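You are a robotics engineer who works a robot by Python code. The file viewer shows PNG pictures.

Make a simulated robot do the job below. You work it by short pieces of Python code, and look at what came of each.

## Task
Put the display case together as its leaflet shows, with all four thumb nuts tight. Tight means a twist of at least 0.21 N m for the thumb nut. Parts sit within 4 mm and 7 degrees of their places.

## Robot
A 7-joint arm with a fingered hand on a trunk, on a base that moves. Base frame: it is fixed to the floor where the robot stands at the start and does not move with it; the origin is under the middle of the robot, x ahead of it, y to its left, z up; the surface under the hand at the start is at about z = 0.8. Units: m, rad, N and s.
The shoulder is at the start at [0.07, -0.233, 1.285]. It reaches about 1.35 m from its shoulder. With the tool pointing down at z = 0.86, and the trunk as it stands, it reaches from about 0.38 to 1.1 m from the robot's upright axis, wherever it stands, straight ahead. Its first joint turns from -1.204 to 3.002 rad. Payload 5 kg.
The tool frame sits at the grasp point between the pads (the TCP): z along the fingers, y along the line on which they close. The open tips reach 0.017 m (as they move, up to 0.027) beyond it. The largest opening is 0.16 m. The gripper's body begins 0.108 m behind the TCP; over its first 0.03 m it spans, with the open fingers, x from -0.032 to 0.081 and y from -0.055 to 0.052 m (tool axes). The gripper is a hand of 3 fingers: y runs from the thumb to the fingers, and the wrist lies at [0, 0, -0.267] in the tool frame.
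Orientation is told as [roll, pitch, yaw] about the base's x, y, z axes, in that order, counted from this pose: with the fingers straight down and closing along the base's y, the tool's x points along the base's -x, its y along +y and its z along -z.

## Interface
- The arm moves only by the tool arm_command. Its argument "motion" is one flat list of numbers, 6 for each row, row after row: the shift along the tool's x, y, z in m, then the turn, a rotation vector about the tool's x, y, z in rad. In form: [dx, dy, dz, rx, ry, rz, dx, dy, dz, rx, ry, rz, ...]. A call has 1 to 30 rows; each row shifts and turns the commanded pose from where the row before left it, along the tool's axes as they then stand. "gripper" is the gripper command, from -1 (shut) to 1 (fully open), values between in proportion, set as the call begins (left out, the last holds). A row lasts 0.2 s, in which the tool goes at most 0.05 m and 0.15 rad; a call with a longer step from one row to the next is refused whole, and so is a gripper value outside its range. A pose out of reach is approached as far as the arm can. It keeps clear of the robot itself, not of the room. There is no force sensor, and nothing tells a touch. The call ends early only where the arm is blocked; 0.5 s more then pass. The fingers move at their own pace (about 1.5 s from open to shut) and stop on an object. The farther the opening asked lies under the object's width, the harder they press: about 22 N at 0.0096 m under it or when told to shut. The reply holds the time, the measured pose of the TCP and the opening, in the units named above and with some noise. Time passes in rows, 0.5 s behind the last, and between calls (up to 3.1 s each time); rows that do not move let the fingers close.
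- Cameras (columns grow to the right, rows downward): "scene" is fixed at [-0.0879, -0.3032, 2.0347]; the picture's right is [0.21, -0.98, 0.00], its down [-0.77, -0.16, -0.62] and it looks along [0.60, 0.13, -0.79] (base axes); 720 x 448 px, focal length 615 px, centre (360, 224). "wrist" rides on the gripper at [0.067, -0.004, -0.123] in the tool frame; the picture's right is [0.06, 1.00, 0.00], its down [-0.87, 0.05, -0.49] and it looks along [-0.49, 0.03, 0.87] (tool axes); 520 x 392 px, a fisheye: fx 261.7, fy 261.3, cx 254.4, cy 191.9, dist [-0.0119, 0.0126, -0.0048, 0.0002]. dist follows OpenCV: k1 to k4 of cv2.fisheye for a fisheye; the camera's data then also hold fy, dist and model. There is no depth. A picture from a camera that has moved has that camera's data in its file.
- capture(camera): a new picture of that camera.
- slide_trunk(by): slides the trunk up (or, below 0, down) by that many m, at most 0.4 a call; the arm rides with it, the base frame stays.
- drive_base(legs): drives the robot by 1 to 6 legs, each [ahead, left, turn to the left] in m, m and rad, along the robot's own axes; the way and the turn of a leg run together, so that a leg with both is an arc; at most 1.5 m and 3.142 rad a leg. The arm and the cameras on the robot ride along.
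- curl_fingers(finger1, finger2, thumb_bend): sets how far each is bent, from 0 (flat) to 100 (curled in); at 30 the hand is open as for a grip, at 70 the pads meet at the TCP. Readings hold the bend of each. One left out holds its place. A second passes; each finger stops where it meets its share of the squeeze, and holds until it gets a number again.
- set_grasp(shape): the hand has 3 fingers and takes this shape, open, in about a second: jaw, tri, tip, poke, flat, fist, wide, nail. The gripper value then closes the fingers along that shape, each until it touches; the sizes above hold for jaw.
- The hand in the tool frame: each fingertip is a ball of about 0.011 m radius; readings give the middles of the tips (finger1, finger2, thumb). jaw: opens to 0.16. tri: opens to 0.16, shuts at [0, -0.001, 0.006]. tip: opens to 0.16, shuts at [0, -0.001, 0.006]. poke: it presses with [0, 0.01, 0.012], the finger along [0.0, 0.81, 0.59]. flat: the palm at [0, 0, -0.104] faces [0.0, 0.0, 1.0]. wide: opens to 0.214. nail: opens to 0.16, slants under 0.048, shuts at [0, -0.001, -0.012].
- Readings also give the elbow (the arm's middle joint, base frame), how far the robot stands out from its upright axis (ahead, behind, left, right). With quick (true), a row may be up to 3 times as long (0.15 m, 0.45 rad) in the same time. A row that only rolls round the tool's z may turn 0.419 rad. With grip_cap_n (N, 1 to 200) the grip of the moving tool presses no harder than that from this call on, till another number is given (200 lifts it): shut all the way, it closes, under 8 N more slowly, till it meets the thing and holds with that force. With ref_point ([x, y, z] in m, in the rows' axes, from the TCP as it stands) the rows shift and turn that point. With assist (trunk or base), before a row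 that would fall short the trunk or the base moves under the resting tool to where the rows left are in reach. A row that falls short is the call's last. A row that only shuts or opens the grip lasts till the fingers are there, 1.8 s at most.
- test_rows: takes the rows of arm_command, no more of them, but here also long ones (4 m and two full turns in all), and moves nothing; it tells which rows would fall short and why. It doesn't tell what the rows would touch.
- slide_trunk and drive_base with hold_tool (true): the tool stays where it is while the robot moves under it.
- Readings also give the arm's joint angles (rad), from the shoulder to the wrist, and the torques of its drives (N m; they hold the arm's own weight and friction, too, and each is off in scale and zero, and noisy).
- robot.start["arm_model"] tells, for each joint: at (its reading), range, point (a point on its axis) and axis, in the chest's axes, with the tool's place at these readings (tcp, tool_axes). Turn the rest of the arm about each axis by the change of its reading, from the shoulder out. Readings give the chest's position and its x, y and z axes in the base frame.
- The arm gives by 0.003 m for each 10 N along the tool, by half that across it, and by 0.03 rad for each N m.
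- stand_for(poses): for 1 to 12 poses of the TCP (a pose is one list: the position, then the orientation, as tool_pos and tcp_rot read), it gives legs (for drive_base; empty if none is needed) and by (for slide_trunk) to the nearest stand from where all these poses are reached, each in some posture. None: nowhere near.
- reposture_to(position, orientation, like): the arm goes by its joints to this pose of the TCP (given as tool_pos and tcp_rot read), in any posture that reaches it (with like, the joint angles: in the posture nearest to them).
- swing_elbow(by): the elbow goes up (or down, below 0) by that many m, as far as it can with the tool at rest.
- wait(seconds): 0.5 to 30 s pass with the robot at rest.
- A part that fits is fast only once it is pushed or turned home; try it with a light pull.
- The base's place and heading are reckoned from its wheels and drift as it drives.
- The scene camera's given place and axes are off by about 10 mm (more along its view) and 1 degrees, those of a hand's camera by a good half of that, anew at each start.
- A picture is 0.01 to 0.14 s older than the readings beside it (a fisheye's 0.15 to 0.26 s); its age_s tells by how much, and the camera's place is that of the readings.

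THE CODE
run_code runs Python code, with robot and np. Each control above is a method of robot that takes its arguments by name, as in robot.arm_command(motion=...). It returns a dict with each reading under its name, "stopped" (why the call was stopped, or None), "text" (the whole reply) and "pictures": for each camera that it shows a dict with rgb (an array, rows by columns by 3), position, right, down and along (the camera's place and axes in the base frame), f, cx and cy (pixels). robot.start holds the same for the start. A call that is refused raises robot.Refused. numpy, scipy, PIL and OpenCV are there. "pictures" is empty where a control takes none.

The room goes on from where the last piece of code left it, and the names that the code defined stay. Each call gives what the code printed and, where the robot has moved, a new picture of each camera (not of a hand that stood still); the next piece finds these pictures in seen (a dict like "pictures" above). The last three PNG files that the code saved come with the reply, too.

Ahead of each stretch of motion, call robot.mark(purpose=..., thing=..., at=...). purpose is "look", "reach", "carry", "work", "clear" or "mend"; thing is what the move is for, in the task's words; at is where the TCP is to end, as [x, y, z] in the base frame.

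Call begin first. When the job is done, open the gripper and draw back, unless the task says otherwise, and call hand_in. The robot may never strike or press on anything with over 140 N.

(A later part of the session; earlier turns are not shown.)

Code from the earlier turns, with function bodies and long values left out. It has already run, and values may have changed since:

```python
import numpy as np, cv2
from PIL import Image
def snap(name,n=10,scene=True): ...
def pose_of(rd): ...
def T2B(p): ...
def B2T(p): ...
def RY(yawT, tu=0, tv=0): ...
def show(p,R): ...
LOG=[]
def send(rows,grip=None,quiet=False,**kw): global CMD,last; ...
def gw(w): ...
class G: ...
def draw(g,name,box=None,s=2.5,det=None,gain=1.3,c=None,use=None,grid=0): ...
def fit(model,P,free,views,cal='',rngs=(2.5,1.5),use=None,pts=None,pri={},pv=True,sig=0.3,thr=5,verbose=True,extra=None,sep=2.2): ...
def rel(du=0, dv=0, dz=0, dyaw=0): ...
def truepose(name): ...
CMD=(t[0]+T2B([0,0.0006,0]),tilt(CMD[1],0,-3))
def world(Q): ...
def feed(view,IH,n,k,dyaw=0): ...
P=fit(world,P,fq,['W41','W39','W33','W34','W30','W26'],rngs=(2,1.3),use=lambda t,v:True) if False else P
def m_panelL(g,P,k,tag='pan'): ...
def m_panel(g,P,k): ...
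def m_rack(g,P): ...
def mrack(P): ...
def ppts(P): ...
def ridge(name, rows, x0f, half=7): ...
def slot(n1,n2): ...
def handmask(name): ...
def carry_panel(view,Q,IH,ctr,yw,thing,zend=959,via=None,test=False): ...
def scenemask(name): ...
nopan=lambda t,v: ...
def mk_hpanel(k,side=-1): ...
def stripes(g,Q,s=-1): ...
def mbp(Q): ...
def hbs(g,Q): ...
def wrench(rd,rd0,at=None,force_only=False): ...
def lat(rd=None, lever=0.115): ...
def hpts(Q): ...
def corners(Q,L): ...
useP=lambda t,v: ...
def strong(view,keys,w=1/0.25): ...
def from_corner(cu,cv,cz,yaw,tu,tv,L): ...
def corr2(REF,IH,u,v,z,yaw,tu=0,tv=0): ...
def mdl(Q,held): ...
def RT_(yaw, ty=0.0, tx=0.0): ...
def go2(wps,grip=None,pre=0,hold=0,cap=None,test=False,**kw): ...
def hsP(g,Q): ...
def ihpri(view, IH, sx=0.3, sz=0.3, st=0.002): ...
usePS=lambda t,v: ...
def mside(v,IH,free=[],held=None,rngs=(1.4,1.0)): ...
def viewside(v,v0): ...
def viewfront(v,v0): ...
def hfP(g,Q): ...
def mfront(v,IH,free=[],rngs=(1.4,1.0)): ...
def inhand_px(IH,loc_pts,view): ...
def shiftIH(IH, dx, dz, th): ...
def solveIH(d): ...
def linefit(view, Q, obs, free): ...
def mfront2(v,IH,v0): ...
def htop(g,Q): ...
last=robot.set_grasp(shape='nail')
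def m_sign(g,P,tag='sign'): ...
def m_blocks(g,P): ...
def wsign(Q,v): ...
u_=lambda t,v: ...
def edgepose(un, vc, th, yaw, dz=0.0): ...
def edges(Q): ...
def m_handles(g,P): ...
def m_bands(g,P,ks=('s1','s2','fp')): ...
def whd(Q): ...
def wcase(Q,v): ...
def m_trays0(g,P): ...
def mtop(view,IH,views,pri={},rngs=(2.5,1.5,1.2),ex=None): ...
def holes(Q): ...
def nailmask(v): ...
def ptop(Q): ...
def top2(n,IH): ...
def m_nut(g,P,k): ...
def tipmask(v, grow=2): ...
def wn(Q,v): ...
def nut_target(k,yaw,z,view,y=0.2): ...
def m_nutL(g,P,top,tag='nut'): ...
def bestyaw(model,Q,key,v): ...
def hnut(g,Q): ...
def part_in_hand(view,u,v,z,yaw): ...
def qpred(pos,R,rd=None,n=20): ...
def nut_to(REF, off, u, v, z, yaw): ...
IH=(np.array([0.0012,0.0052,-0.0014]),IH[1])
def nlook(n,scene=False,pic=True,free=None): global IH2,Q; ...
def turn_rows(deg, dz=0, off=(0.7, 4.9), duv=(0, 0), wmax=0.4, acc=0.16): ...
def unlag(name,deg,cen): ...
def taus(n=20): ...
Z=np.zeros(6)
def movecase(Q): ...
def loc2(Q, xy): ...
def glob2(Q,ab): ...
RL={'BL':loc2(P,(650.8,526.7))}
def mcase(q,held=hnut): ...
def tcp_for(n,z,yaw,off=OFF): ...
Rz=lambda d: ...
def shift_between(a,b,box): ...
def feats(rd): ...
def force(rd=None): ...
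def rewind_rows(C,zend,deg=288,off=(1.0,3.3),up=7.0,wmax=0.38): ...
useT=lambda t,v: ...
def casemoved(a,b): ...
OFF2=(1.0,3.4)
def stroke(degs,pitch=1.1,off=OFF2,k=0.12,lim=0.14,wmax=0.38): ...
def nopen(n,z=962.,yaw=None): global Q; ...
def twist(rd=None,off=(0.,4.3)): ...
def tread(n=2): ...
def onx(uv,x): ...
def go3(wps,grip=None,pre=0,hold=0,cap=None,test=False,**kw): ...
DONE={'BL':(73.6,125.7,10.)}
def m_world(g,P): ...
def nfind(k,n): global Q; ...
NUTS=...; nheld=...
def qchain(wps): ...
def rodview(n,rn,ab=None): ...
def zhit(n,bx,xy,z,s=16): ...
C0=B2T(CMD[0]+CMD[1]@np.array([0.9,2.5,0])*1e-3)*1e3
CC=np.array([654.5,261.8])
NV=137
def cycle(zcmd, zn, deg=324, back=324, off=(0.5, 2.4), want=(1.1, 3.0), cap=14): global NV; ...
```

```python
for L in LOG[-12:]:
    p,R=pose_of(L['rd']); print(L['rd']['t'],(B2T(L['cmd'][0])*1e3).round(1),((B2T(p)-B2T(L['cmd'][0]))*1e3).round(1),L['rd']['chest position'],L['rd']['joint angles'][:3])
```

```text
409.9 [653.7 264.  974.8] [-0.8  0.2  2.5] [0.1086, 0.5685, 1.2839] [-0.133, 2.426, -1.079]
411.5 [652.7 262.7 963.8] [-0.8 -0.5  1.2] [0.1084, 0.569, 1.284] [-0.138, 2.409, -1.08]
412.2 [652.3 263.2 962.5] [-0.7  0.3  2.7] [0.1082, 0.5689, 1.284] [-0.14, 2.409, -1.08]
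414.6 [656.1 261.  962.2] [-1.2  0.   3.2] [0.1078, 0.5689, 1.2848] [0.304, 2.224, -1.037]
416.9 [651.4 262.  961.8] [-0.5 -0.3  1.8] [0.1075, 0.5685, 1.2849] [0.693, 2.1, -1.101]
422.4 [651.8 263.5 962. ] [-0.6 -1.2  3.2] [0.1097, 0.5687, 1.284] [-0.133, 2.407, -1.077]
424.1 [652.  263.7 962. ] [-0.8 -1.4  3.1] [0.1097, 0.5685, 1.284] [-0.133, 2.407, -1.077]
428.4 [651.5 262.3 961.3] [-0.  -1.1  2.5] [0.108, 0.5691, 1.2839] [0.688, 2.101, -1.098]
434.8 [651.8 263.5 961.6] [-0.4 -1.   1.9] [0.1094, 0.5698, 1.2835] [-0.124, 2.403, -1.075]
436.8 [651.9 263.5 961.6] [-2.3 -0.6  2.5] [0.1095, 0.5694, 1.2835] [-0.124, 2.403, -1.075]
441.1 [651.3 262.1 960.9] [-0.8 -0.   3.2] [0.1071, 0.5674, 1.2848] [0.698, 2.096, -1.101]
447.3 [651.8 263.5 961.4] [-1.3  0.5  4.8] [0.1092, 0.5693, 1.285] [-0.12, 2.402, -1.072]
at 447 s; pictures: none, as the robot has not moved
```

```python
def close_on(ztcp,want=(1.1,3.0),cap=14,dyaw=0):
    ih=nopen.ih; d=np.array([ih[0]-want[0],ih[1]-want[1]])*0.8; zt=B2T(truepose(nopen.v)[0])[2]*1e3; dz=float(np.clip(zt-ztcp,-3,4))
    if np.abs(d).max()>3: print('nut is off',ih); return False
    r=np.array([d[0]*1e-3,d[1]*1e-3,dz*1e-3,0,0,np.radians(dyaw)]); e=np.array([0,0,0.0002,0,0,0])
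    send([r*0.6-e*2,r*0.4,e,e],-1,grip_cap_n=cap,quiet=True); f=force()[0]; print('t',last['t'],'closed: w',last['gripper_width'],'F',f,'dz %.1f'%dz)
    return np.hypot(*f[:2])<8
def look(zn,**kw):
    global NV
    n=str(NV); NV+=1; snap(n); tipmask('W'+n); nopen(n,z=zn,**kw); nopen.v='W'+n
def open_back(zcmd,back=324,off=(1.0,3.0),up=7):
    e=np.array([0,0,-0.0002,0,0,0]); send([e,e]+rewind_rows(CC,zcmd,deg=back,off=off,up=up)+[Z,Z],gw(0.040),quiet=True); f=force()[0]; print('t',last['t'],'open: F',f); return np.linalg.norm(f)<4
def cycle(ztcp,zn,deg=324,back=324,off=(0.5,2.4)):
    if not close_on(ztcp): return False
    zc=B2T(CMD[0])[2]*1e3
    if not stroke([deg],pitch=0.8,off=off): return False
    ok=open_back(zc-0.2,back); look(zn); return ok
nopen.v='W138'
ok=cycle(962.0,961.2)
if ok: ok=cycle(961.8,960.5)
casemoved('S136','S%d'%(NV-1))
```

```text
t 448.6 closed: w 0.0181 F [ 0.8 -1.3  0. ] dz 3.0
t 452.4 uvz [651.8 261.8 957.7] yaw -105.51 zaxis( F [ 1.   6.2 -2.2] twist -0.1 q7 2.733 w 0.0147 yaw lag -0.3
t 458.1 open: F [0.2 0.1 0.1]
hu 652.02(0.16), hv 260.44(0.17), hz 961.19(0.33), hyaw 27.26(0.82)
   W139 n 891 med 0.21 in 0.74 [-1.2  1.3  1.9 -1.2 -1.  -0.7]
tool uvz [649.2 262.1 961.1] yaw -141.87 zaxis(u,v) [ 5.  -2.7] mrad in hand [ 1.18  3.04 -0.06] on frame [  76.41 -124.05] hand-nut yaw 10.9
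t 460.3 closed: w 0.016 F [-0.3 -0.9 -2.3] dz -0.7
t 464.1 uvz [651.4 262.1 958.6] yaw -105.51 zaxis( F [ 2.  11.1 -7.5] twist 0.25 q7 2.726 w 0.0131 yaw lag 0.5
[('FL', array([-0., -0.])), ('BR', array([-0.8, -0.4])), ('FR', array([-0. , -0.1]))]
at 464 s; pictures: scene, wrist, a.png
```

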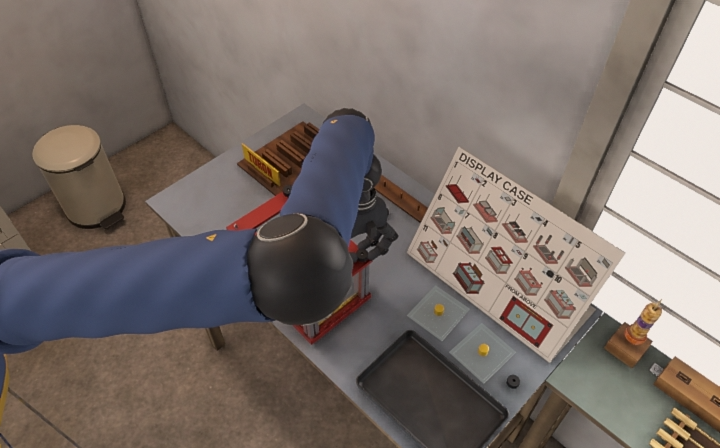

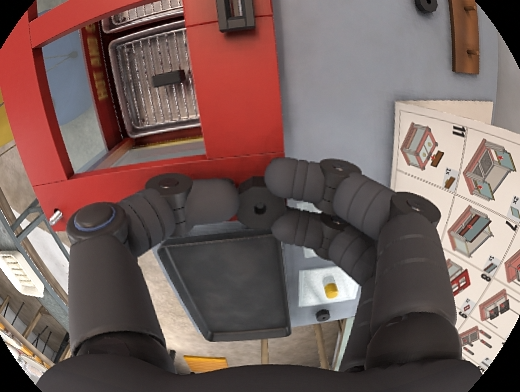

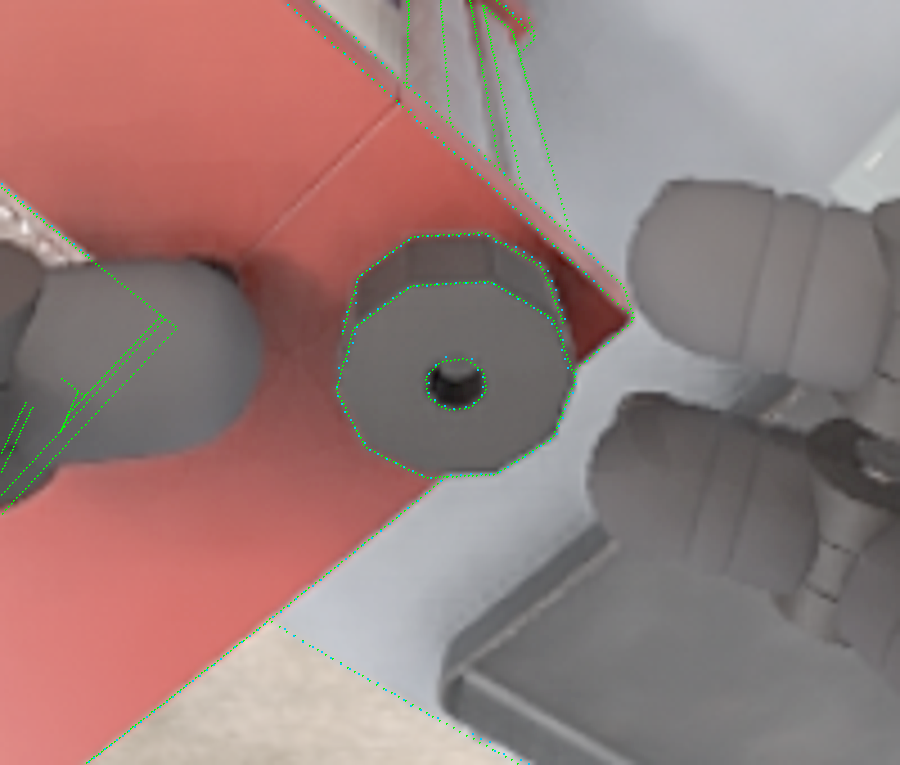

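```python
open_back(957.3,back=100,off=(1.8,4.5),up=5); look(960.3)
```

```text
t 467.8 open: F [ 0.1 -0.   0.5]
hu 651.70(0.19), hv 260.27(0.08), hz 960.43(0.32), hyaw 23.65(0.79)
   W140 n 672 med 0.15 in 0.93 [-1.6 -0.9  0.9 -0.  -0.5  0.5]
tool uvz [655.7 254.4 961.2] yaw -5.40 zaxis(u,v) [12.9 -3. ] mrad in hand [4.48 5.47 0.74] on frame [  76.1  -124.23] hand-nut yaw 6.9
at 468 s; pictures: scene, wrist, a.png
```

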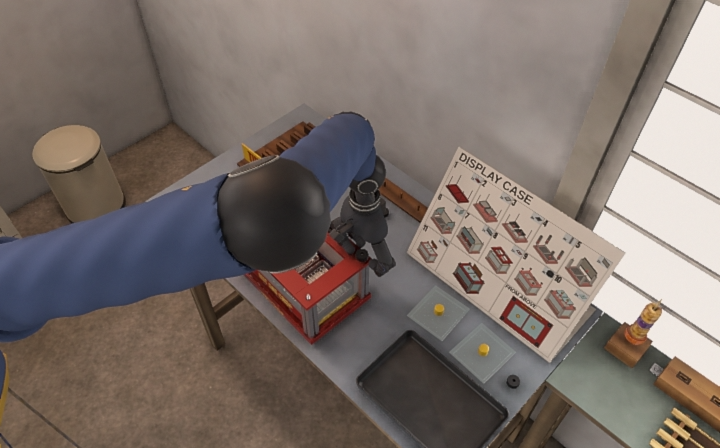

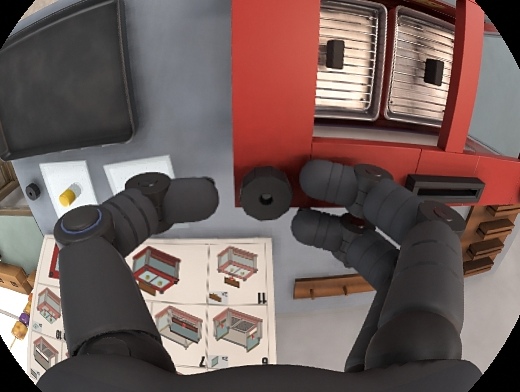

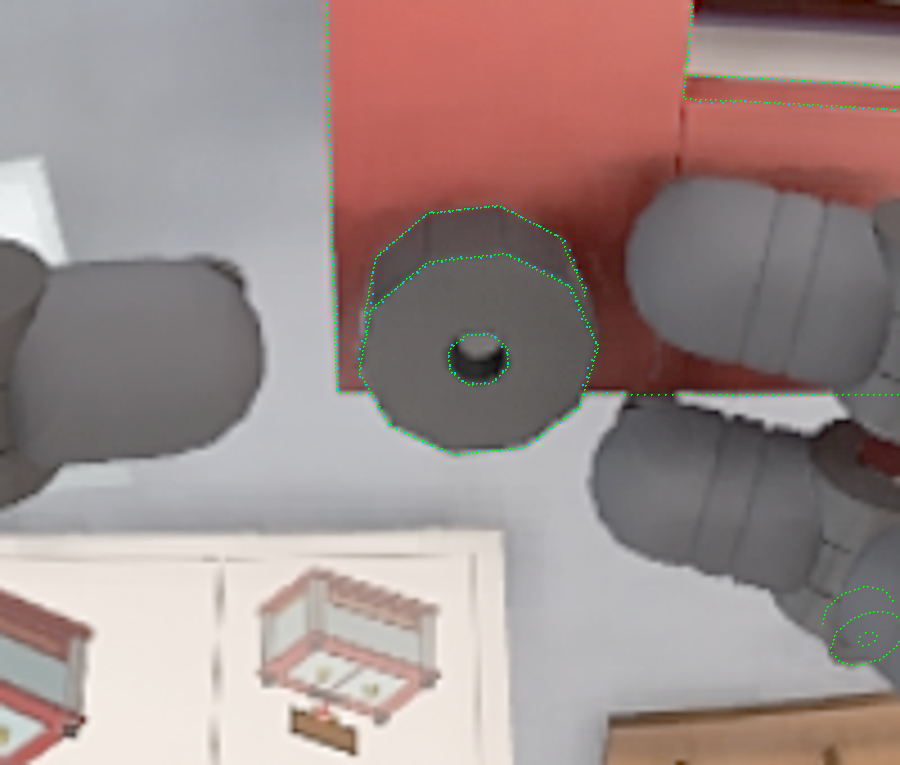

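```python
def tight(deg,off=(0.5,4.5),n=2):
    global NV
    f=force()[0]; send(turn_rows(deg,-0.2,off=off,duv=f[:2]*0.12,acc=0.09),quiet=True); T=tread(n)
    k=str(NV); NV+=1; snap(k,scene=False); tipmask('W'+k); nopen(k,z=960.1); nopen.v='W'+k; return T
if close_on(959.2,want=(1.3,4.5),cap=200): tight(45)
```

```text
t 469.1 closed: w 0.0211 F [0.1 0.3 0.2] dz 2.0
t 471.3 twist [np.float64(0.31), np.float64(0.44), np.float64(0.55)] F [-1.7  3.4 -1.9] [[0.0154, 0.0167, -0.0131], [-0.0146, 0.0191, -0.0113], [-0.0007, -0.0194, -0.0137]] 0.0165
hu 651.36(0.21), hv 260.25(0.22), hz 960.57(0.47), hyaw 16.00(1.20)
   W141 n 657 med 0.19 in 0.96 [-0.7  0.1  1.3  0.3 -1.1 -0.2]
tool uvz [648.6 256.2 959.7] yaw -50.25 zaxis(u,v) [ 5.5 -1.2] mrad in hand [ 1.38  4.72 -0.9 ] on frame [  75.76 -124.26] hand-nut yaw 5.7
at 471 s; pictures: scene, wrist, a.png
```

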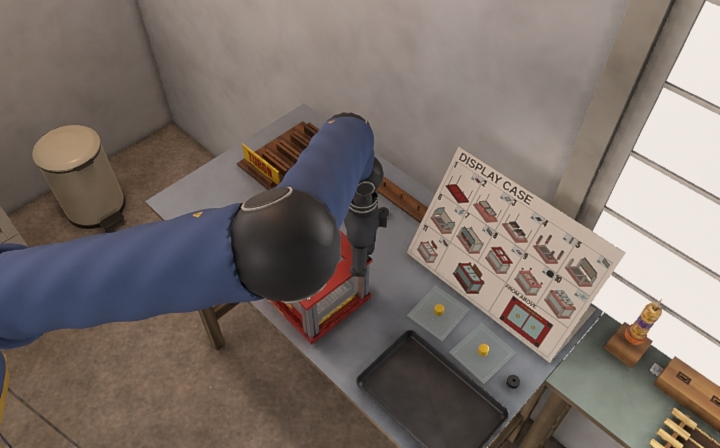

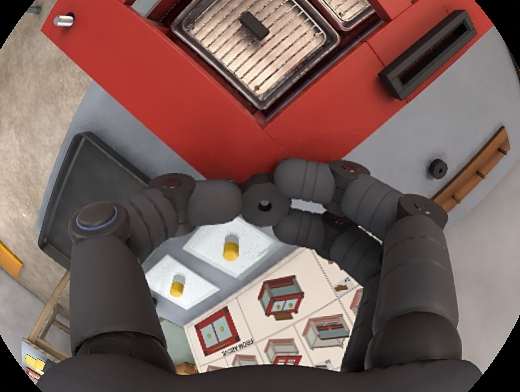

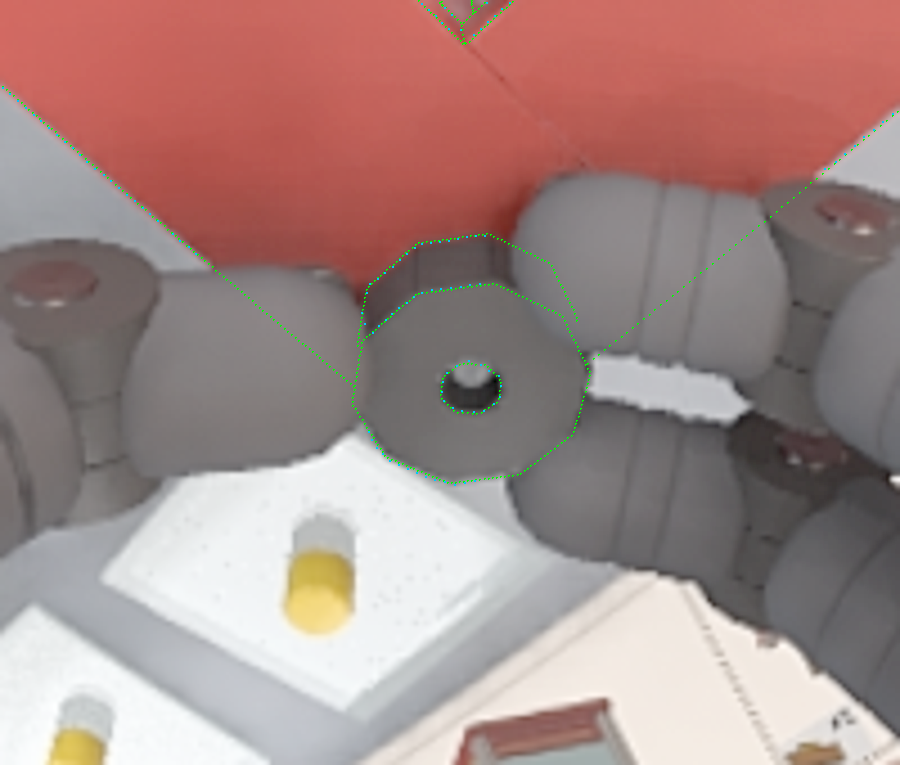

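```python
DONE['BR']=(76.2,-124.2,16.)
def only(q): g=G(); m_nut(g,q,'n2'); return g.done()
Q=fit(only,P,['n2u','n2v'],['W131'],rngs=(3,2),pv=False,verbose=False); Q['n2yaw']=bestyaw(only,Q,'n2yaw','W131'); Q=fit(only,Q,['n2u','n2v','n2yaw'],['W131'],rngs=(1.5,1.3,1.3),pv=False)
Y=180+((Q['n2yaw']+3-180+18)%36-18); print(Y)
P['n2yaw']=Q['n2yaw']
p0=B2T(CMD[0]); tgt=tcp_for((P['n2u'],P['n2v']),833,Y,np.array([0.6,3.5,0])*1e-3)+np.array([1.5,3.0,-0.5])*1e-3
wps=[(p0+[0,0,0.04],CMD[1]),(np.array([0.74,0.31,1.015]),RY(40)),(np.array([0.84,0.385,0.97]),RY(135)),(tgt+[0,0,0.045],RY(Y)),(tgt,RY(Y))]
kw=dict(v=[0.015,0.045,0.045,0.04,0.025],w=0.28,blend=[0.012,0.04,0.05,0.02])
robot.mark(purpose='clear',thing='thumb nut',at=[float(x) for x in T2B(p0+[0,0,0.04])])
e=np.array([0,0,-0.0002,0,0,0]); send([e,e],gw(0.036),quiet=True); print(last['t'],last['gripper_width'],force())
robot.mark(purpose='reach',thing='thumb nut',at=[float(x) for x in T2B(tgt)])
go3(wps,hold=2,**kw)
snap('142'); tipmask('W142'); NV=143; nfind('n2','142'); casemoved('S120','S142')
```

```text
n2u 870.99(0.04), n2v 402.72(0.04), n2yaw 24.45(0.70)
   W131 n 138 med 0.32 in 0.66 
171.45358704661655
472.9 0.0356 (array([ 0.5, -0.3, -0.2]), -0.02, array([-0.1, -0.1,  0.3,  0.4, -0.1, -0.1,  0.1]))
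t 477.5 cmd  uvz [872.2 409.  832.5] yaw 171.45 zaxis(u,v) [0.9 0.4] mrad
   meas uvz [875.1 407.8 836.4] yaw 171.18 zaxis(u,v) [ 4.9 -0.3] mrad w 0.0356 bend [66.0, 66.0, 51.0]
   q [-0.723, 2.143, -0.387, 1.349, -0.422, 0.609, -1.751] tau [24.26, 56.09, 6.36, -12.19, 0.22, -0.08, 0.14]
n2u 871.29(0.48), n2v 400.88(0.35), n2yaw 25.13(0.99)
   W142 n 214 med 0.09 in 0.91 [ 0.7  0.3  0.5 -0.7  0.3 -1.6]
uvz [873.  407.  835.4] yaw 171.13 zaxis(u,v) [7.3 1.5] mrad
[('FL', array([0.1, 0.3])), ('BR', array([0.9, 3.8])), ('FR', array([0.2, 0.2]))]
at 477 s; pictures: scene, wrist, a.png
```

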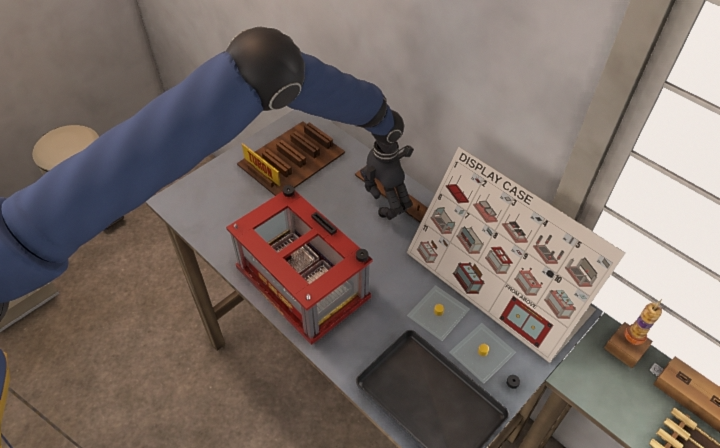

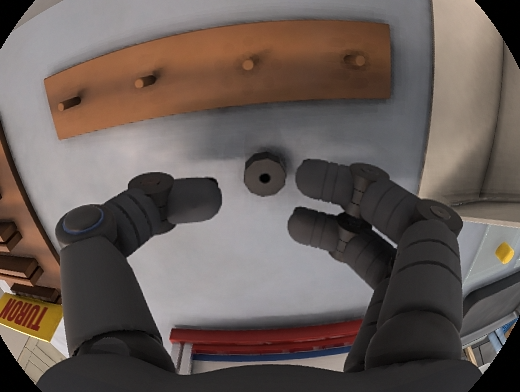

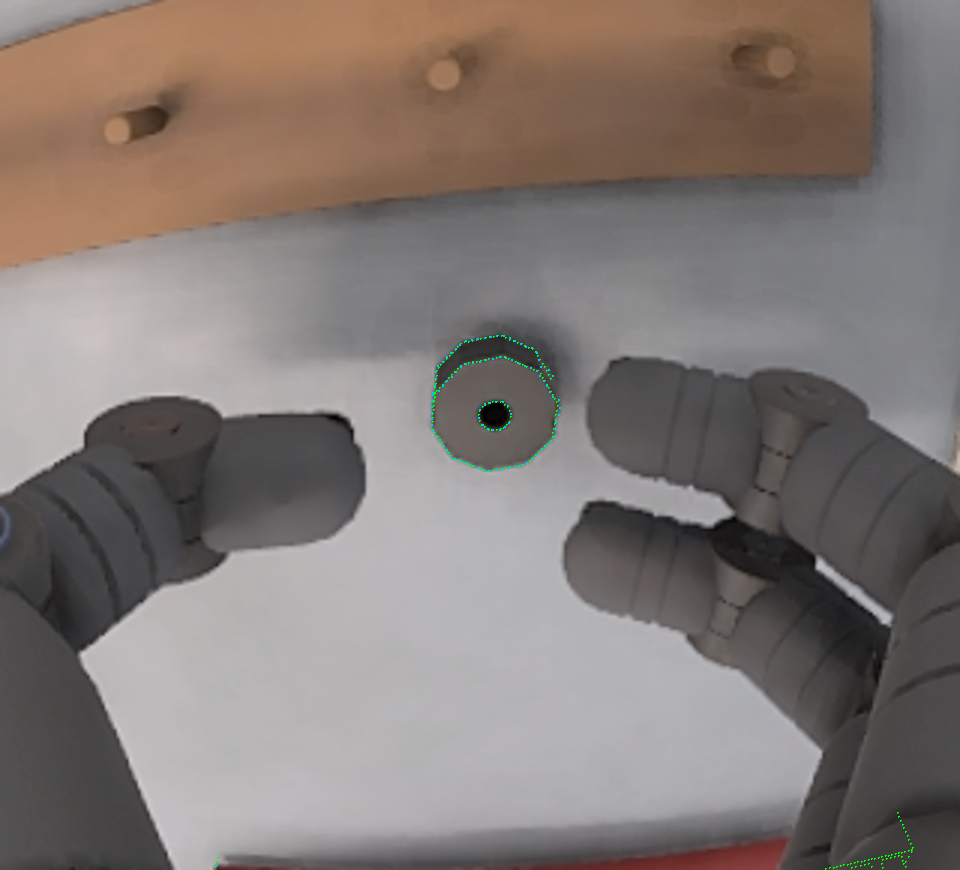

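```python
def npick(k,view,Y,z=799.0):
    global NUTS,NV
    q,R=nut_to((CMD,truepose(view)),np.array([0.6,3.5,0])*1e-3,P[k+'u'],P[k+'v'],z,Y)
    go2([(q+[0,0,0.012],R),(q,R)],v=[0.012,0.005],blend=0.004,hold=1); f=force(); print(f)
    if f[0][2]>4: return False
    send([Z,Z,Z],-1,grip_cap_n=14,quiet=True); print(last['t'],force(),last['fingertips'],last['gripper_width'])
    n=str(NV); NV+=1; snap(n,scene=False); tipmask('W'+n); NUTS=NUTS.replace(k[1],''); nheld(n,z0=799.7,sz=0.2,ih=(0.6,3.3,0)); return True
npick('n2','W142',171.3)
RODN='FL'; r=glob2(P,RL[RODN]); p0=B2T(CMD[0])
for Y in (205,220,235,250):
    tgt=tcp_for(r,1003,Y,IH[0])
    print(Y,qchain([(np.array([0.76,0.44,1.015]),RY(190)),(tgt,RY(Y))]))
```

```text
t 479.5 cmd  uvz [870.5 406.4 796.1] yaw 171.63 zaxis(u,v) [-5.4 -0.8] mrad
   meas uvz [871.6 406.9 803.2] yaw 171.47 zaxis(u,v) [-2.   0.8] mrad w 0.0356 bend [66.0, 66.0, 51.0]
   q [-0.794, 2.119, -0.346, 1.328, -0.4, 0.595, -1.749] tau [25.48, 53.8, 6.04, -12.14, -0.11, 0.05, -0.02]
(array([ 0.5,  0.2, -0.9]), -0.1, array([-0.1, -0.1, -0.4, -0.3,  0.2,  0.1,  0.9]))
481.1 (array([ 0.4,  0.1, -1. ]), 0.0, array([-0.6,  0.2, -0. , -0.4,  0.1,  0.2, -0.1])) [[0.0149, 0.0182, -0.0115], [-0.0148, 0.0171, -0.0128], [-0.0005, -0.0215, -0.0137]] 0.0169
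hu 871.08(0.51), hv 401.79(0.48), hz 799.69(0.19), hyaw 171.59(1.27)
   W143 n 156 med 0.16 in 0.87 [ 0.5  0.4  0.3  0.6  1.2 -0.6]
tool uvz [870.5 404.4 802.3] yaw 171.34 zaxis(u,v) [-1.6  1.3] mrad in hand [0.94 2.51 2.58] on frame [290.4   24.86] hand-nut yaw -0.2
205 [-0.17  2.55 -0.6   2.3  -0.39  0.31 -1.95]
220 [-0.2   2.58 -0.62  2.3  -0.34  0.31 -2.2 ]
235 [-0.22  2.61 -0.64  2.3  -0.29  0.31 -2.46]
250 [-0.25  2.63 -0.65  2.3  -0.24  0.31 -2.71]
at 481 s; pictures: scene, wrist, a.png
```

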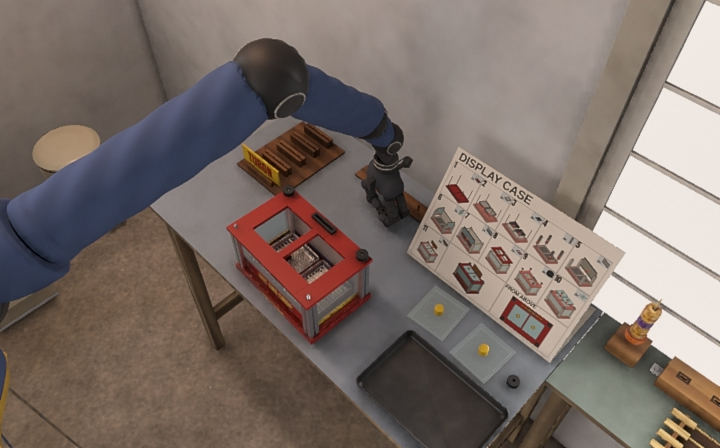

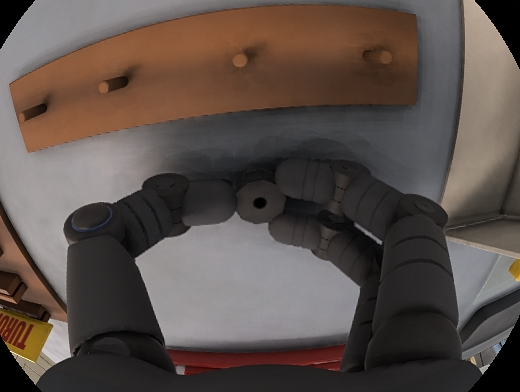

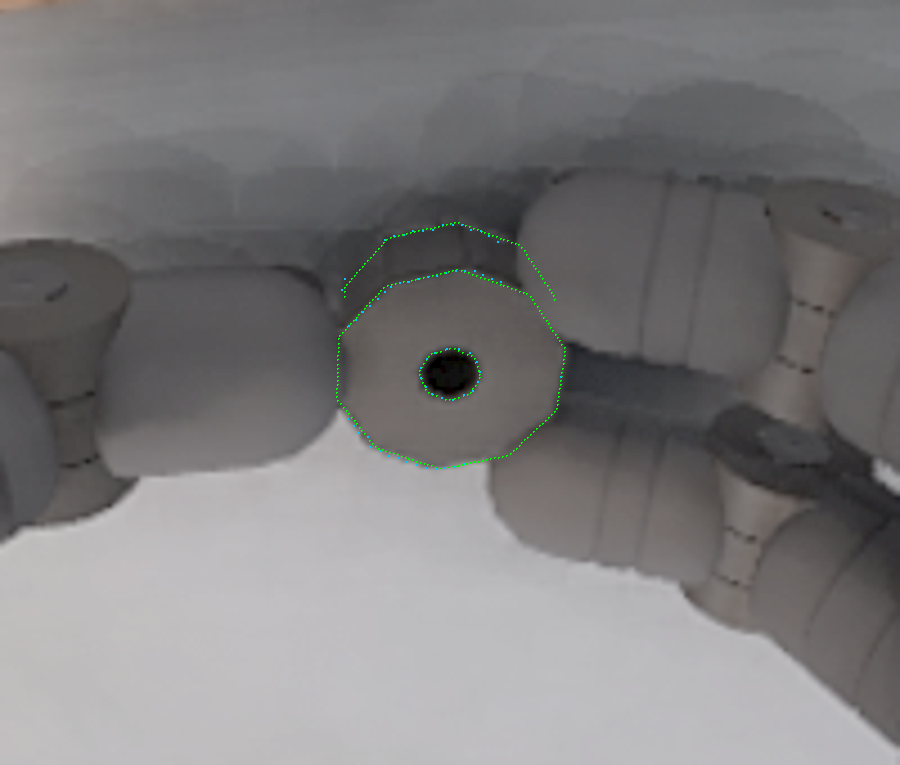

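```python
robot.mark(purpose='mend',thing='thumb nut',at=[float(x) for x in T2B(rel(0,0,-3.3)[0])])
send([Z,np.array([0,0,0.0018,0,0,0]),np.array([0,0,0.0015,0,0,0])],gw(0.030),quiet=True); print(force(),last['gripper_width'])
send([Z,Z,Z],-1,grip_cap_n=14); print(last['t'],force(),last['fingertips'],last['gripper_width'])
n=str(NV); NV+=1; snap(n,scene=False); tipmask('W'+n); nheld(n,z0=799.7,sz=0.2,ih=(0.6,3.3,0))
```

```text
(array([-0. ,  0.2, -0. ]), 0.02, array([-0.5, -0.4, -0. , -0.7,  0.1,  0.3, -0.3])) 0.0299
t 484.5 cmd  uvz [870.4 406.4 792.8] yaw 171.63 zaxis(u,v) [-5.4 -0.8] mrad
   meas uvz [871.5 406.2 799.7] yaw 171.47 zaxis(u,v) [-3.  1.] mrad w 0.0171 bend [71.0, 72.0, 56.0]
   q [-0.801, 2.117, -0.342, 1.328, -0.396, 0.592, -1.747] tau [25.04, 52.41, 5.77, -12.22, -0.01, 0.01, -0.01]
484.5 (array([0.2, 0. , 0.2]), -0.09, array([-0. ,  0.3, -0.1,  0.1,  0. , -0. ,  0.8])) [[0.0157, 0.0193, -0.0123], [-0.0146, 0.0157, -0.0129], [-0.0005, -0.0225, -0.0134]] 0.0171
hu 872.01(0.51), hv 402.17(0.49), hz 799.75(0.19), hyaw 167.79(1.16)
   W144 n 154 med 0.20 in 0.84 [ 0.5  1.2  0.3 -0.4  0.2 -2.2]
tool uvz [869.3 405.3 798.3] yaw 171.39 zaxis(u,v) [-1.6  2. ] mrad in hand [ 3.14  2.68 -1.49] on frame [291.32  25.27] hand-nut yaw 3.6
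at 485 s; pictures: scene, wrist, a.png
```

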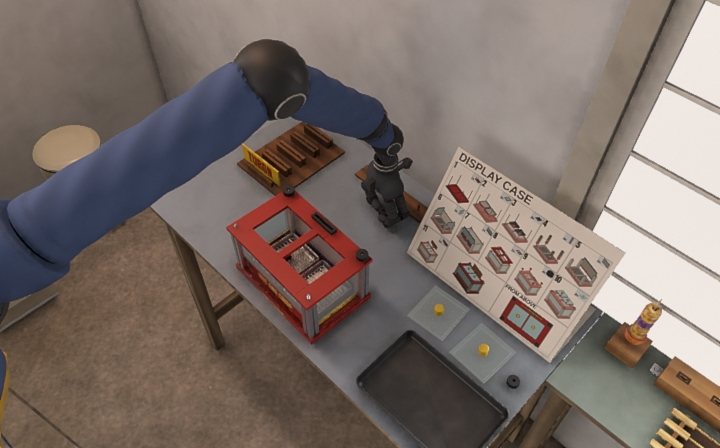

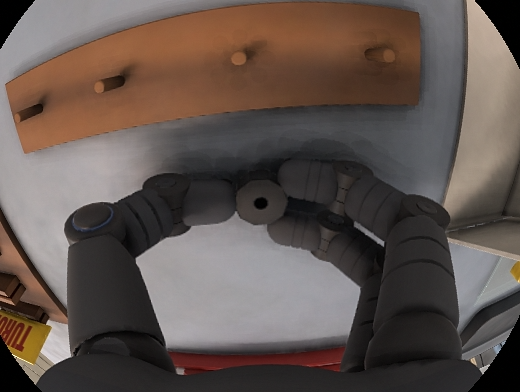

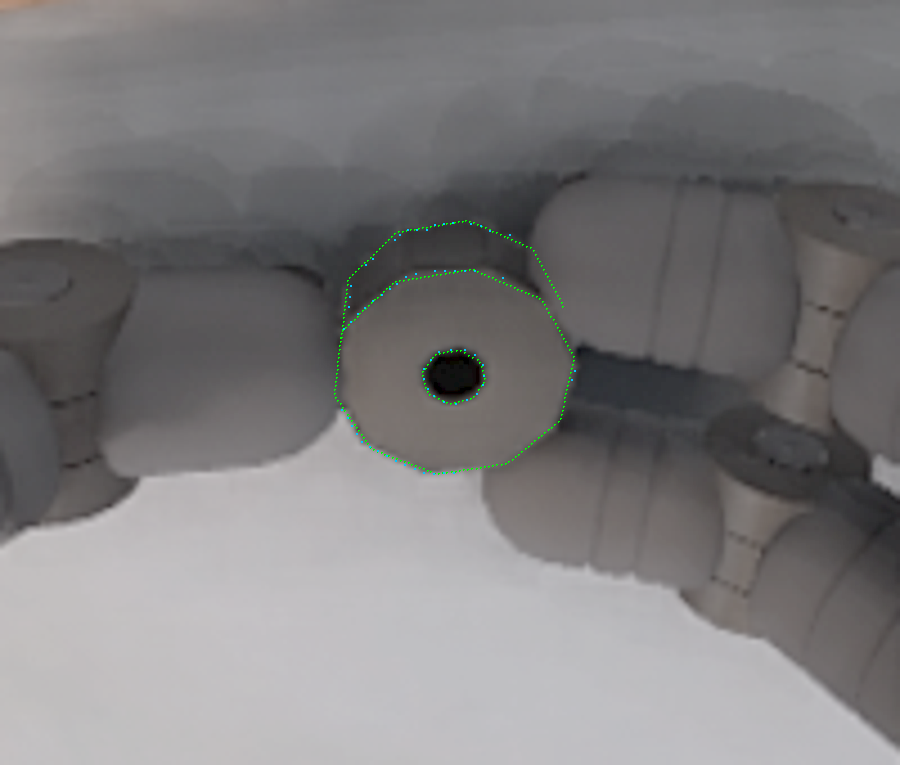

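```python
Y=234; p0=B2T(CMD[0]); ERR=np.array([1.5,1.5,-4.0])*1e-3; tgt=tcp_for(r,1002,Y,IH[0])+ERR
wps=[(p0+[0,0,0.022],CMD[1]),(np.array([0.84,0.41,0.92]),RY(180)),(np.array([0.74,0.44,1.02]),RY(198)),(tgt+[0,0,0.012],RY(Y-3)),(tgt,RY(Y))]
kw=dict(v=[0.008,0.045,0.045,0.045,0.012],blend=[0,0.05,0.05,0.01])
go3(wps,test=True,**kw)
robot.mark(purpose='carry',thing='thumb nut',at=[float(x) for x in T2B(tgt)])
go3(wps,hold=2,**kw); print(last["joints allow a turn about the tool's z of"])
n=str(NV); NV+=1; snap(n); tipmask('W'+n); nheld(n,ih=IH[0]*1e3,sz=1.0,pic=False); print(n,last['fingertips'])
rodview(n,RODN)
Image.fromarray(draw(mcase(Q),'W'+n,(160,120,360,290),4.5,det=fit.D['W'+n],gain=1.8)).save('/tmp/b.png')
```

```text
17 {} every row is in reach
fingertips at the last pose, as now bent (base frame): [[0.726, 0.137, 1.013], [0.697, 0.13, 1.014], [0.698, 0.17, 1.015]]
t 489.2 cmd  uvz [505.6 514.3 996.5] yaw -126.00 zaxis(u,v) [0.1 1. ] mrad
   meas uvz [ 505.8  514.6 1001.8] yaw -126.13 zaxis(u,v) [2.9 1.4] mrad w 0.0153 bend [71.0, 73.0, 56.0]
   q [0.017, 2.307, -0.492, 2.309, -0.761, 0.267, -2.492] tau [11.3, 52.07, 10.05, -6.95, 0.08, -0.07, -0.04]
[5.585, -0.524]
hu 507.57(0.22), hv 514.06(0.21), hz 1003.28(0.41), hyaw -136.01(1.03)
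   W145 n 662 med 0.15 in 0.83 [-1.   1.1 -0.3 -0.8 -0.6 -0.8]
tool uvz [ 503.3  512.9 1001.6] yaw -126.22 zaxis(u,v) [0.1 2. ] mrad in hand [ 3.45  2.8  -1.64] on frame [-76.8  124.39] hand-nut yaw 9.8
145 [[0.0157, 0.0193, -0.0123], [-0.0153, 0.0149, -0.012], [0.0003, -0.0214, -0.0137]]
box (np.int64(244), np.int64(145), np.int64(276), np.int64(177))
at 489 s; pictures: scene, wrist, a.png, b.png
```

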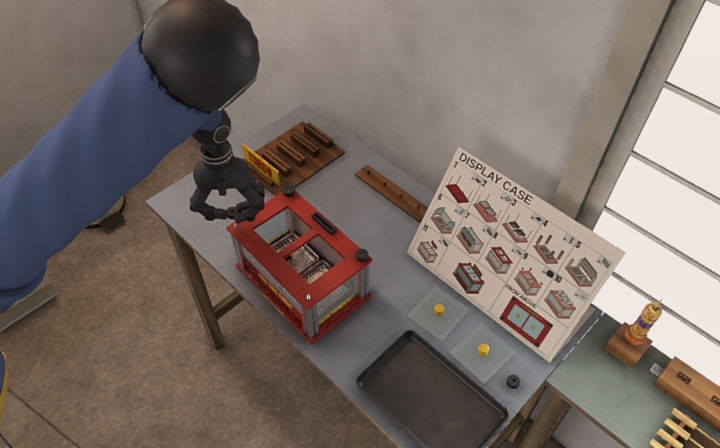

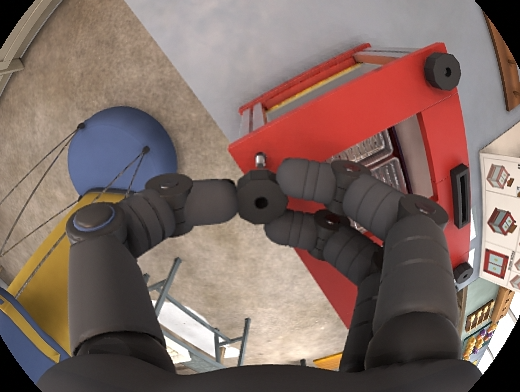

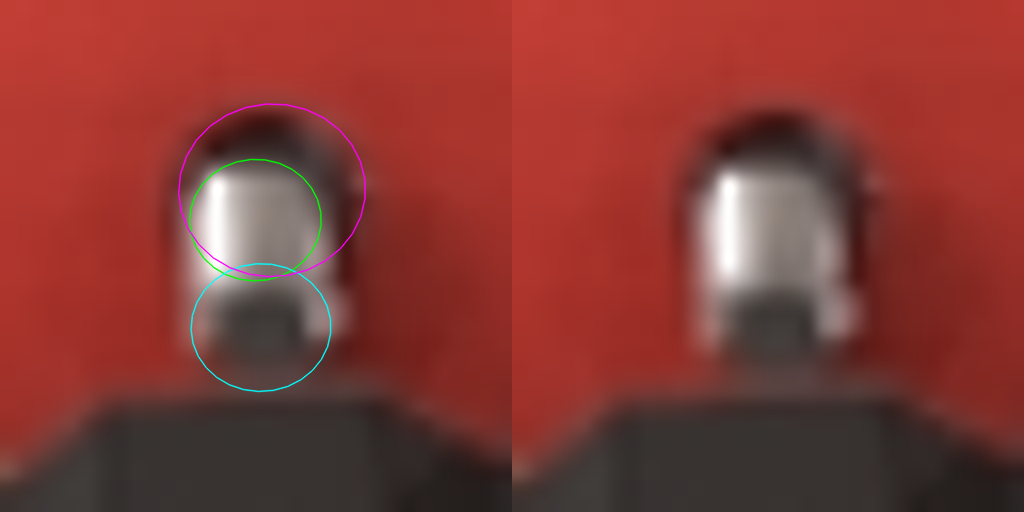

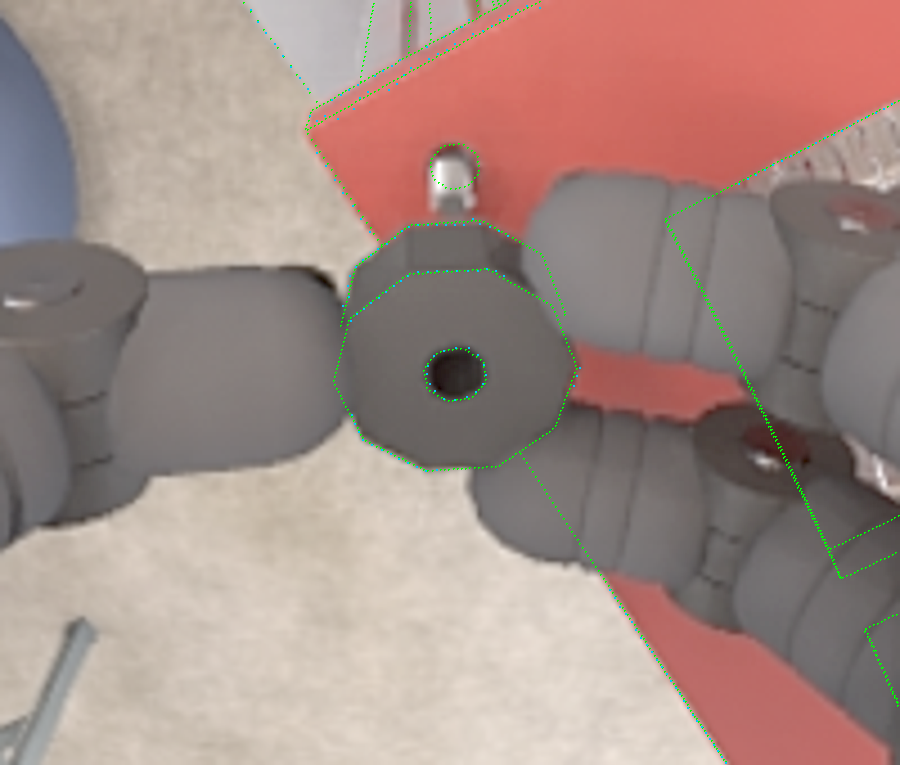

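```python
OI=np.array([3.2,2.8,-1.3])*1e-3; RL['FL']=np.array([-76.25,124.0]); r=glob2(P,RL[RODN])
tp,tR=truepose('W145'); d=np.r_[r,974.5]-B2T(tp+tR@OI)*1e3; print(d)
go2([rel(d[0],d[1],d[2]+8),rel(*d)],v=[0.012,0.005],blend=0.003,hold=2)
n=str(NV); NV+=1; snap(n,scene=False); tipmask('W'+n); nheld(n,ih=OI*1e3,sz=0.2,yaw=224); print(RL[RODN])
```

```text
[  0.6831034   -0.21156103 -28.44375706]
t 490.6 cmd  uvz [506.2 514.1 968.1] yaw -126.00 zaxis(u,v) [0.1 1. ] mrad
   meas uvz [508.  513.1 973. ] yaw -126.13 zaxis(u,v) [4.5 0.3] mrad w 0.0153 bend [71.0, 73.0, 56.0]
   q [-0.023, 2.265, -0.492, 2.3, -0.756, 0.216, -2.496] tau [12.61, 55.29, 11.14, -5.87, 0.1, -0.04, 0.16]
hu 510.10(0.15), hv 514.25(0.13), hz 974.14(0.18), hyaw 223.82(1.02)
   W146 n 746 med 0.20 in 0.81 [-1.2  0.   0.   0.2 -1.9 -2.2]
tool uvz [505.9 513.3 972.8] yaw -126.27 zaxis(u,v) [-0.4  1.1] mrad in hand [ 3.22  2.8  -1.31] on frame [-74.28 124.66] hand-nut yaw 9.9
[-76.25 124.  ]
at 491 s; pictures: scene, wrist, a.png
```

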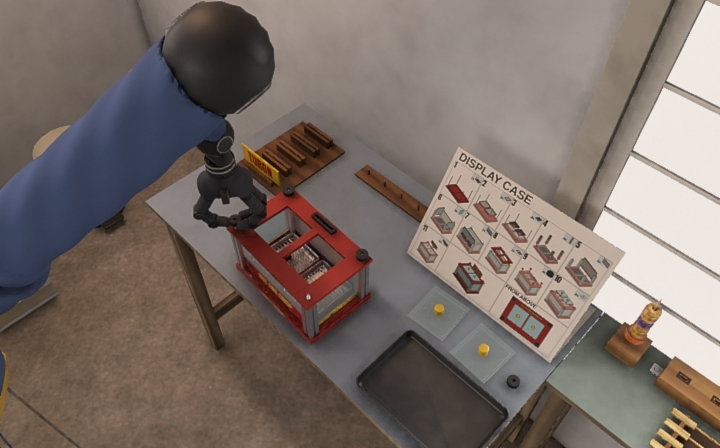

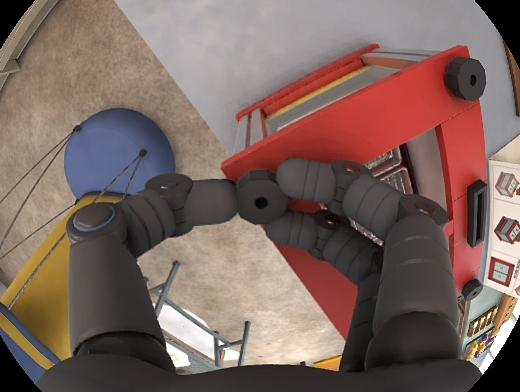

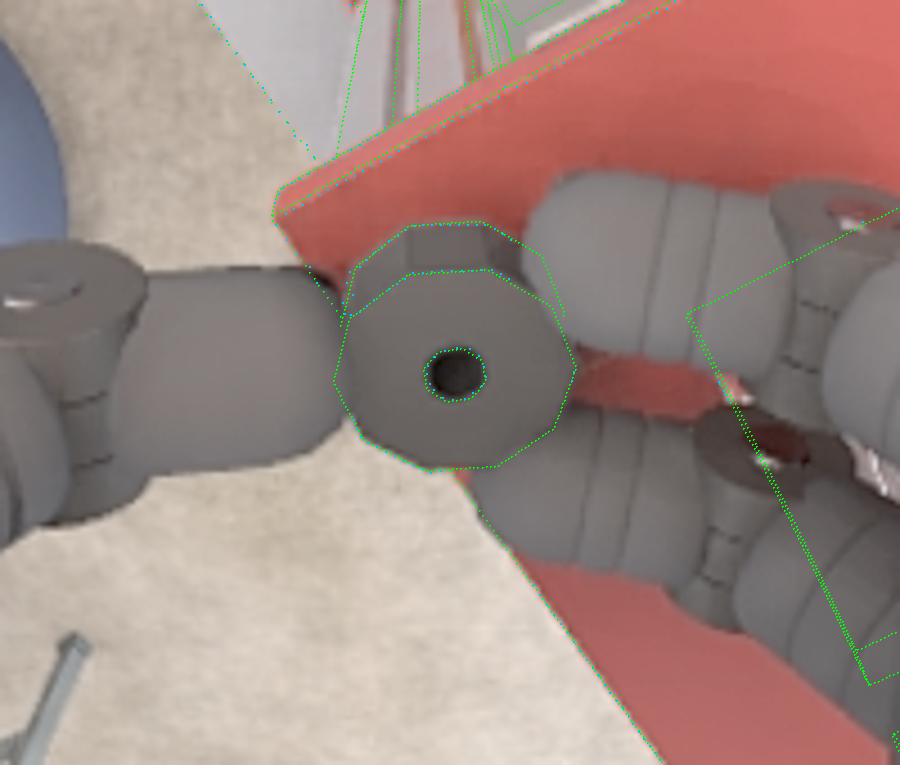

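```python
go2([rel(-2.0,-0.6,-0.3),rel(-2.1,-0.6,-12.0)],v=[0.002,0.003],blend=0,hold=2); f=force()[0]; print(f)
n=str(NV); NV+=1; snap(n,scene=False); tipmask('W'+n); nheld(n,ih=OI*1e3,sz=0.7,yaw=224)
```

```text
t 492.3 cmd  uvz [504.1 513.5 956.1] yaw -126.00 zaxis(u,v) [0.1 1. ] mrad
   meas uvz [504.9 513.8 961.4] yaw -126.13 zaxis(u,v) [4.5 0.3] mrad w 0.0154 bend [72.0, 73.0, 56.0]
   q [-0.037, 2.248, -0.492, 2.302, -0.754, 0.192, -2.494] tau [11.1, 50.63, 10.09, -4.79, 1.23, 0.12, 0.05]
[ 0.5 -3.4  7.7]
hu 507.97(0.19), hv 513.62(0.20), hz 964.40(0.39), hyaw 221.40(1.04)
   W147 n 762 med 0.17 in 0.82 [-1.4 -0.3  0.4  0.5 -1.4 -0.7]
tool uvz [504.2 513.  962.4] yaw -126.34 zaxis(u,v) [-0.2  1. ] mrad in hand [ 2.72  2.71 -2.05] on frame [-76.38 123.96] hand-nut yaw 12.3
at 492 s; pictures: scene, wrist, a.png
```

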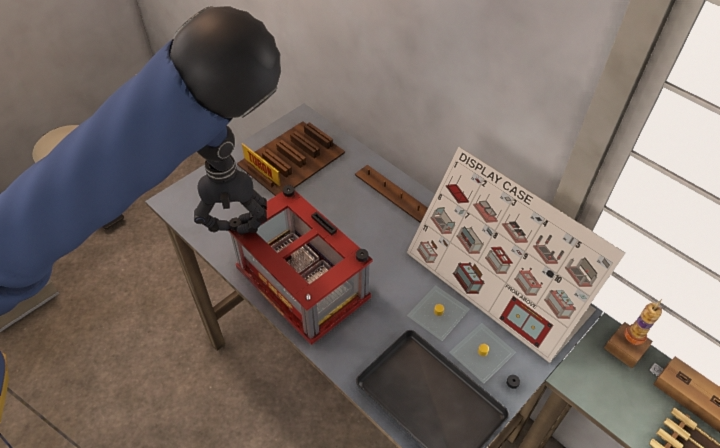

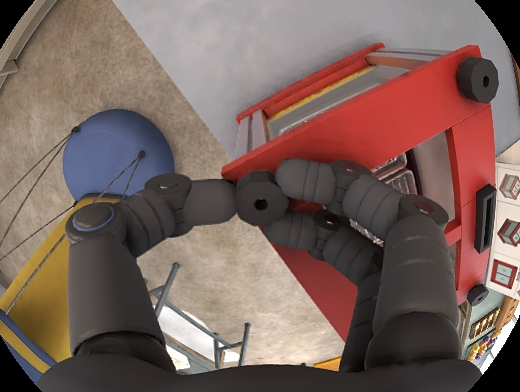

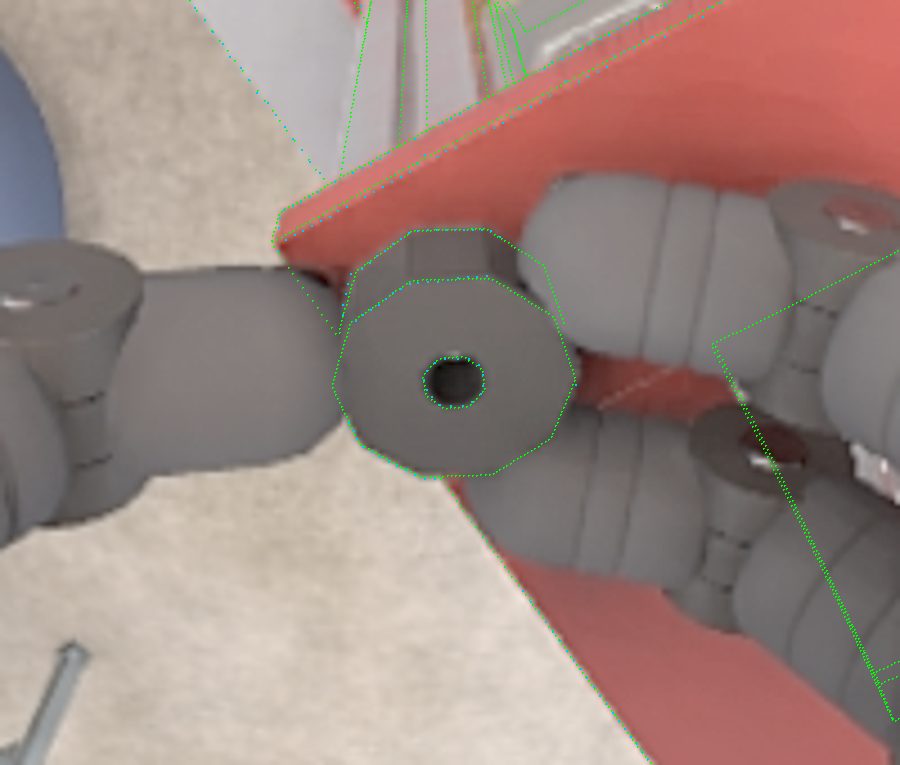

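```python
def stroke(degs,pitch=0.8,off=OFF2,k=0.15,lim=0.14,wmax=0.38):
    f=force()[0]
    for d in degs:
        send(turn_rows(d,-pitch*d/360,off=off,duv=f[:2]*k,wmax=wmax,acc=0.13)+[Z],quiet=True); f,t7,_=force()
        print('t',last['t'],show(*CMD)[:42],'F',f,'twist',twist(off=off),'q7',last['joint angles'][6],'w',last['gripper_width'])
        if twist(off=off)>lim or last['stopped'] or np.hypot(*f[:2])>12: return False
    return True
robot.mark(purpose='work',thing='thumb nut',at=[float(x) for x in CMD[0]])
CC=B2T(CMD[0]+CMD[1]@np.array([3.0,2.8,0])*1e-3)[:2]*1e3+[0.1,-0.8]; print(CC)
ok=stroke([162,162],pitch=0.2,off=(2.4,2.4),lim=0.2)
if ok: open_back(957.0); look(963.5); casemoved('S145','S%d'%(NV-1))
```

```text
[508.26044802 513.4641982 ]
t 494.7 uvz [510.6 515.1 956. ] yaw 72.00 zaxis(u, F [-1.5  2.2  1.2] twist -0.04 q7 0.305 w 0.0154
t 498.1 uvz [504.9 511.4 955.9] yaw -90.00 zaxis(u F [-0.7 -7.3  4.3] twist 0.14 q7 3.03 w 0.0144
t 504.4 open: F [ 0.   0.  -0.2]
hu 507.60(0.14), hv 513.62(0.16), hz 963.64(0.29), hyaw 16.95(0.71)
   W148 n 795 med 0.30 in 0.73 [ 1.1 -0.6  1.4  1.5 -0.7  1.9]
tool uvz [505.5 513.9 960.5] yaw -122.99 zaxis(u,v) [4.4 4.8] mrad in hand [ 0.91  1.94 -3.18] on frame [-76.76 123.95] hand-nut yaw 4.1
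[('FL', None), ('BR', array([ 0.3, -0.2])), ('FR', array([ 0.4, -1.8]))]
at 504 s; pictures: scene, wrist, a.png
```

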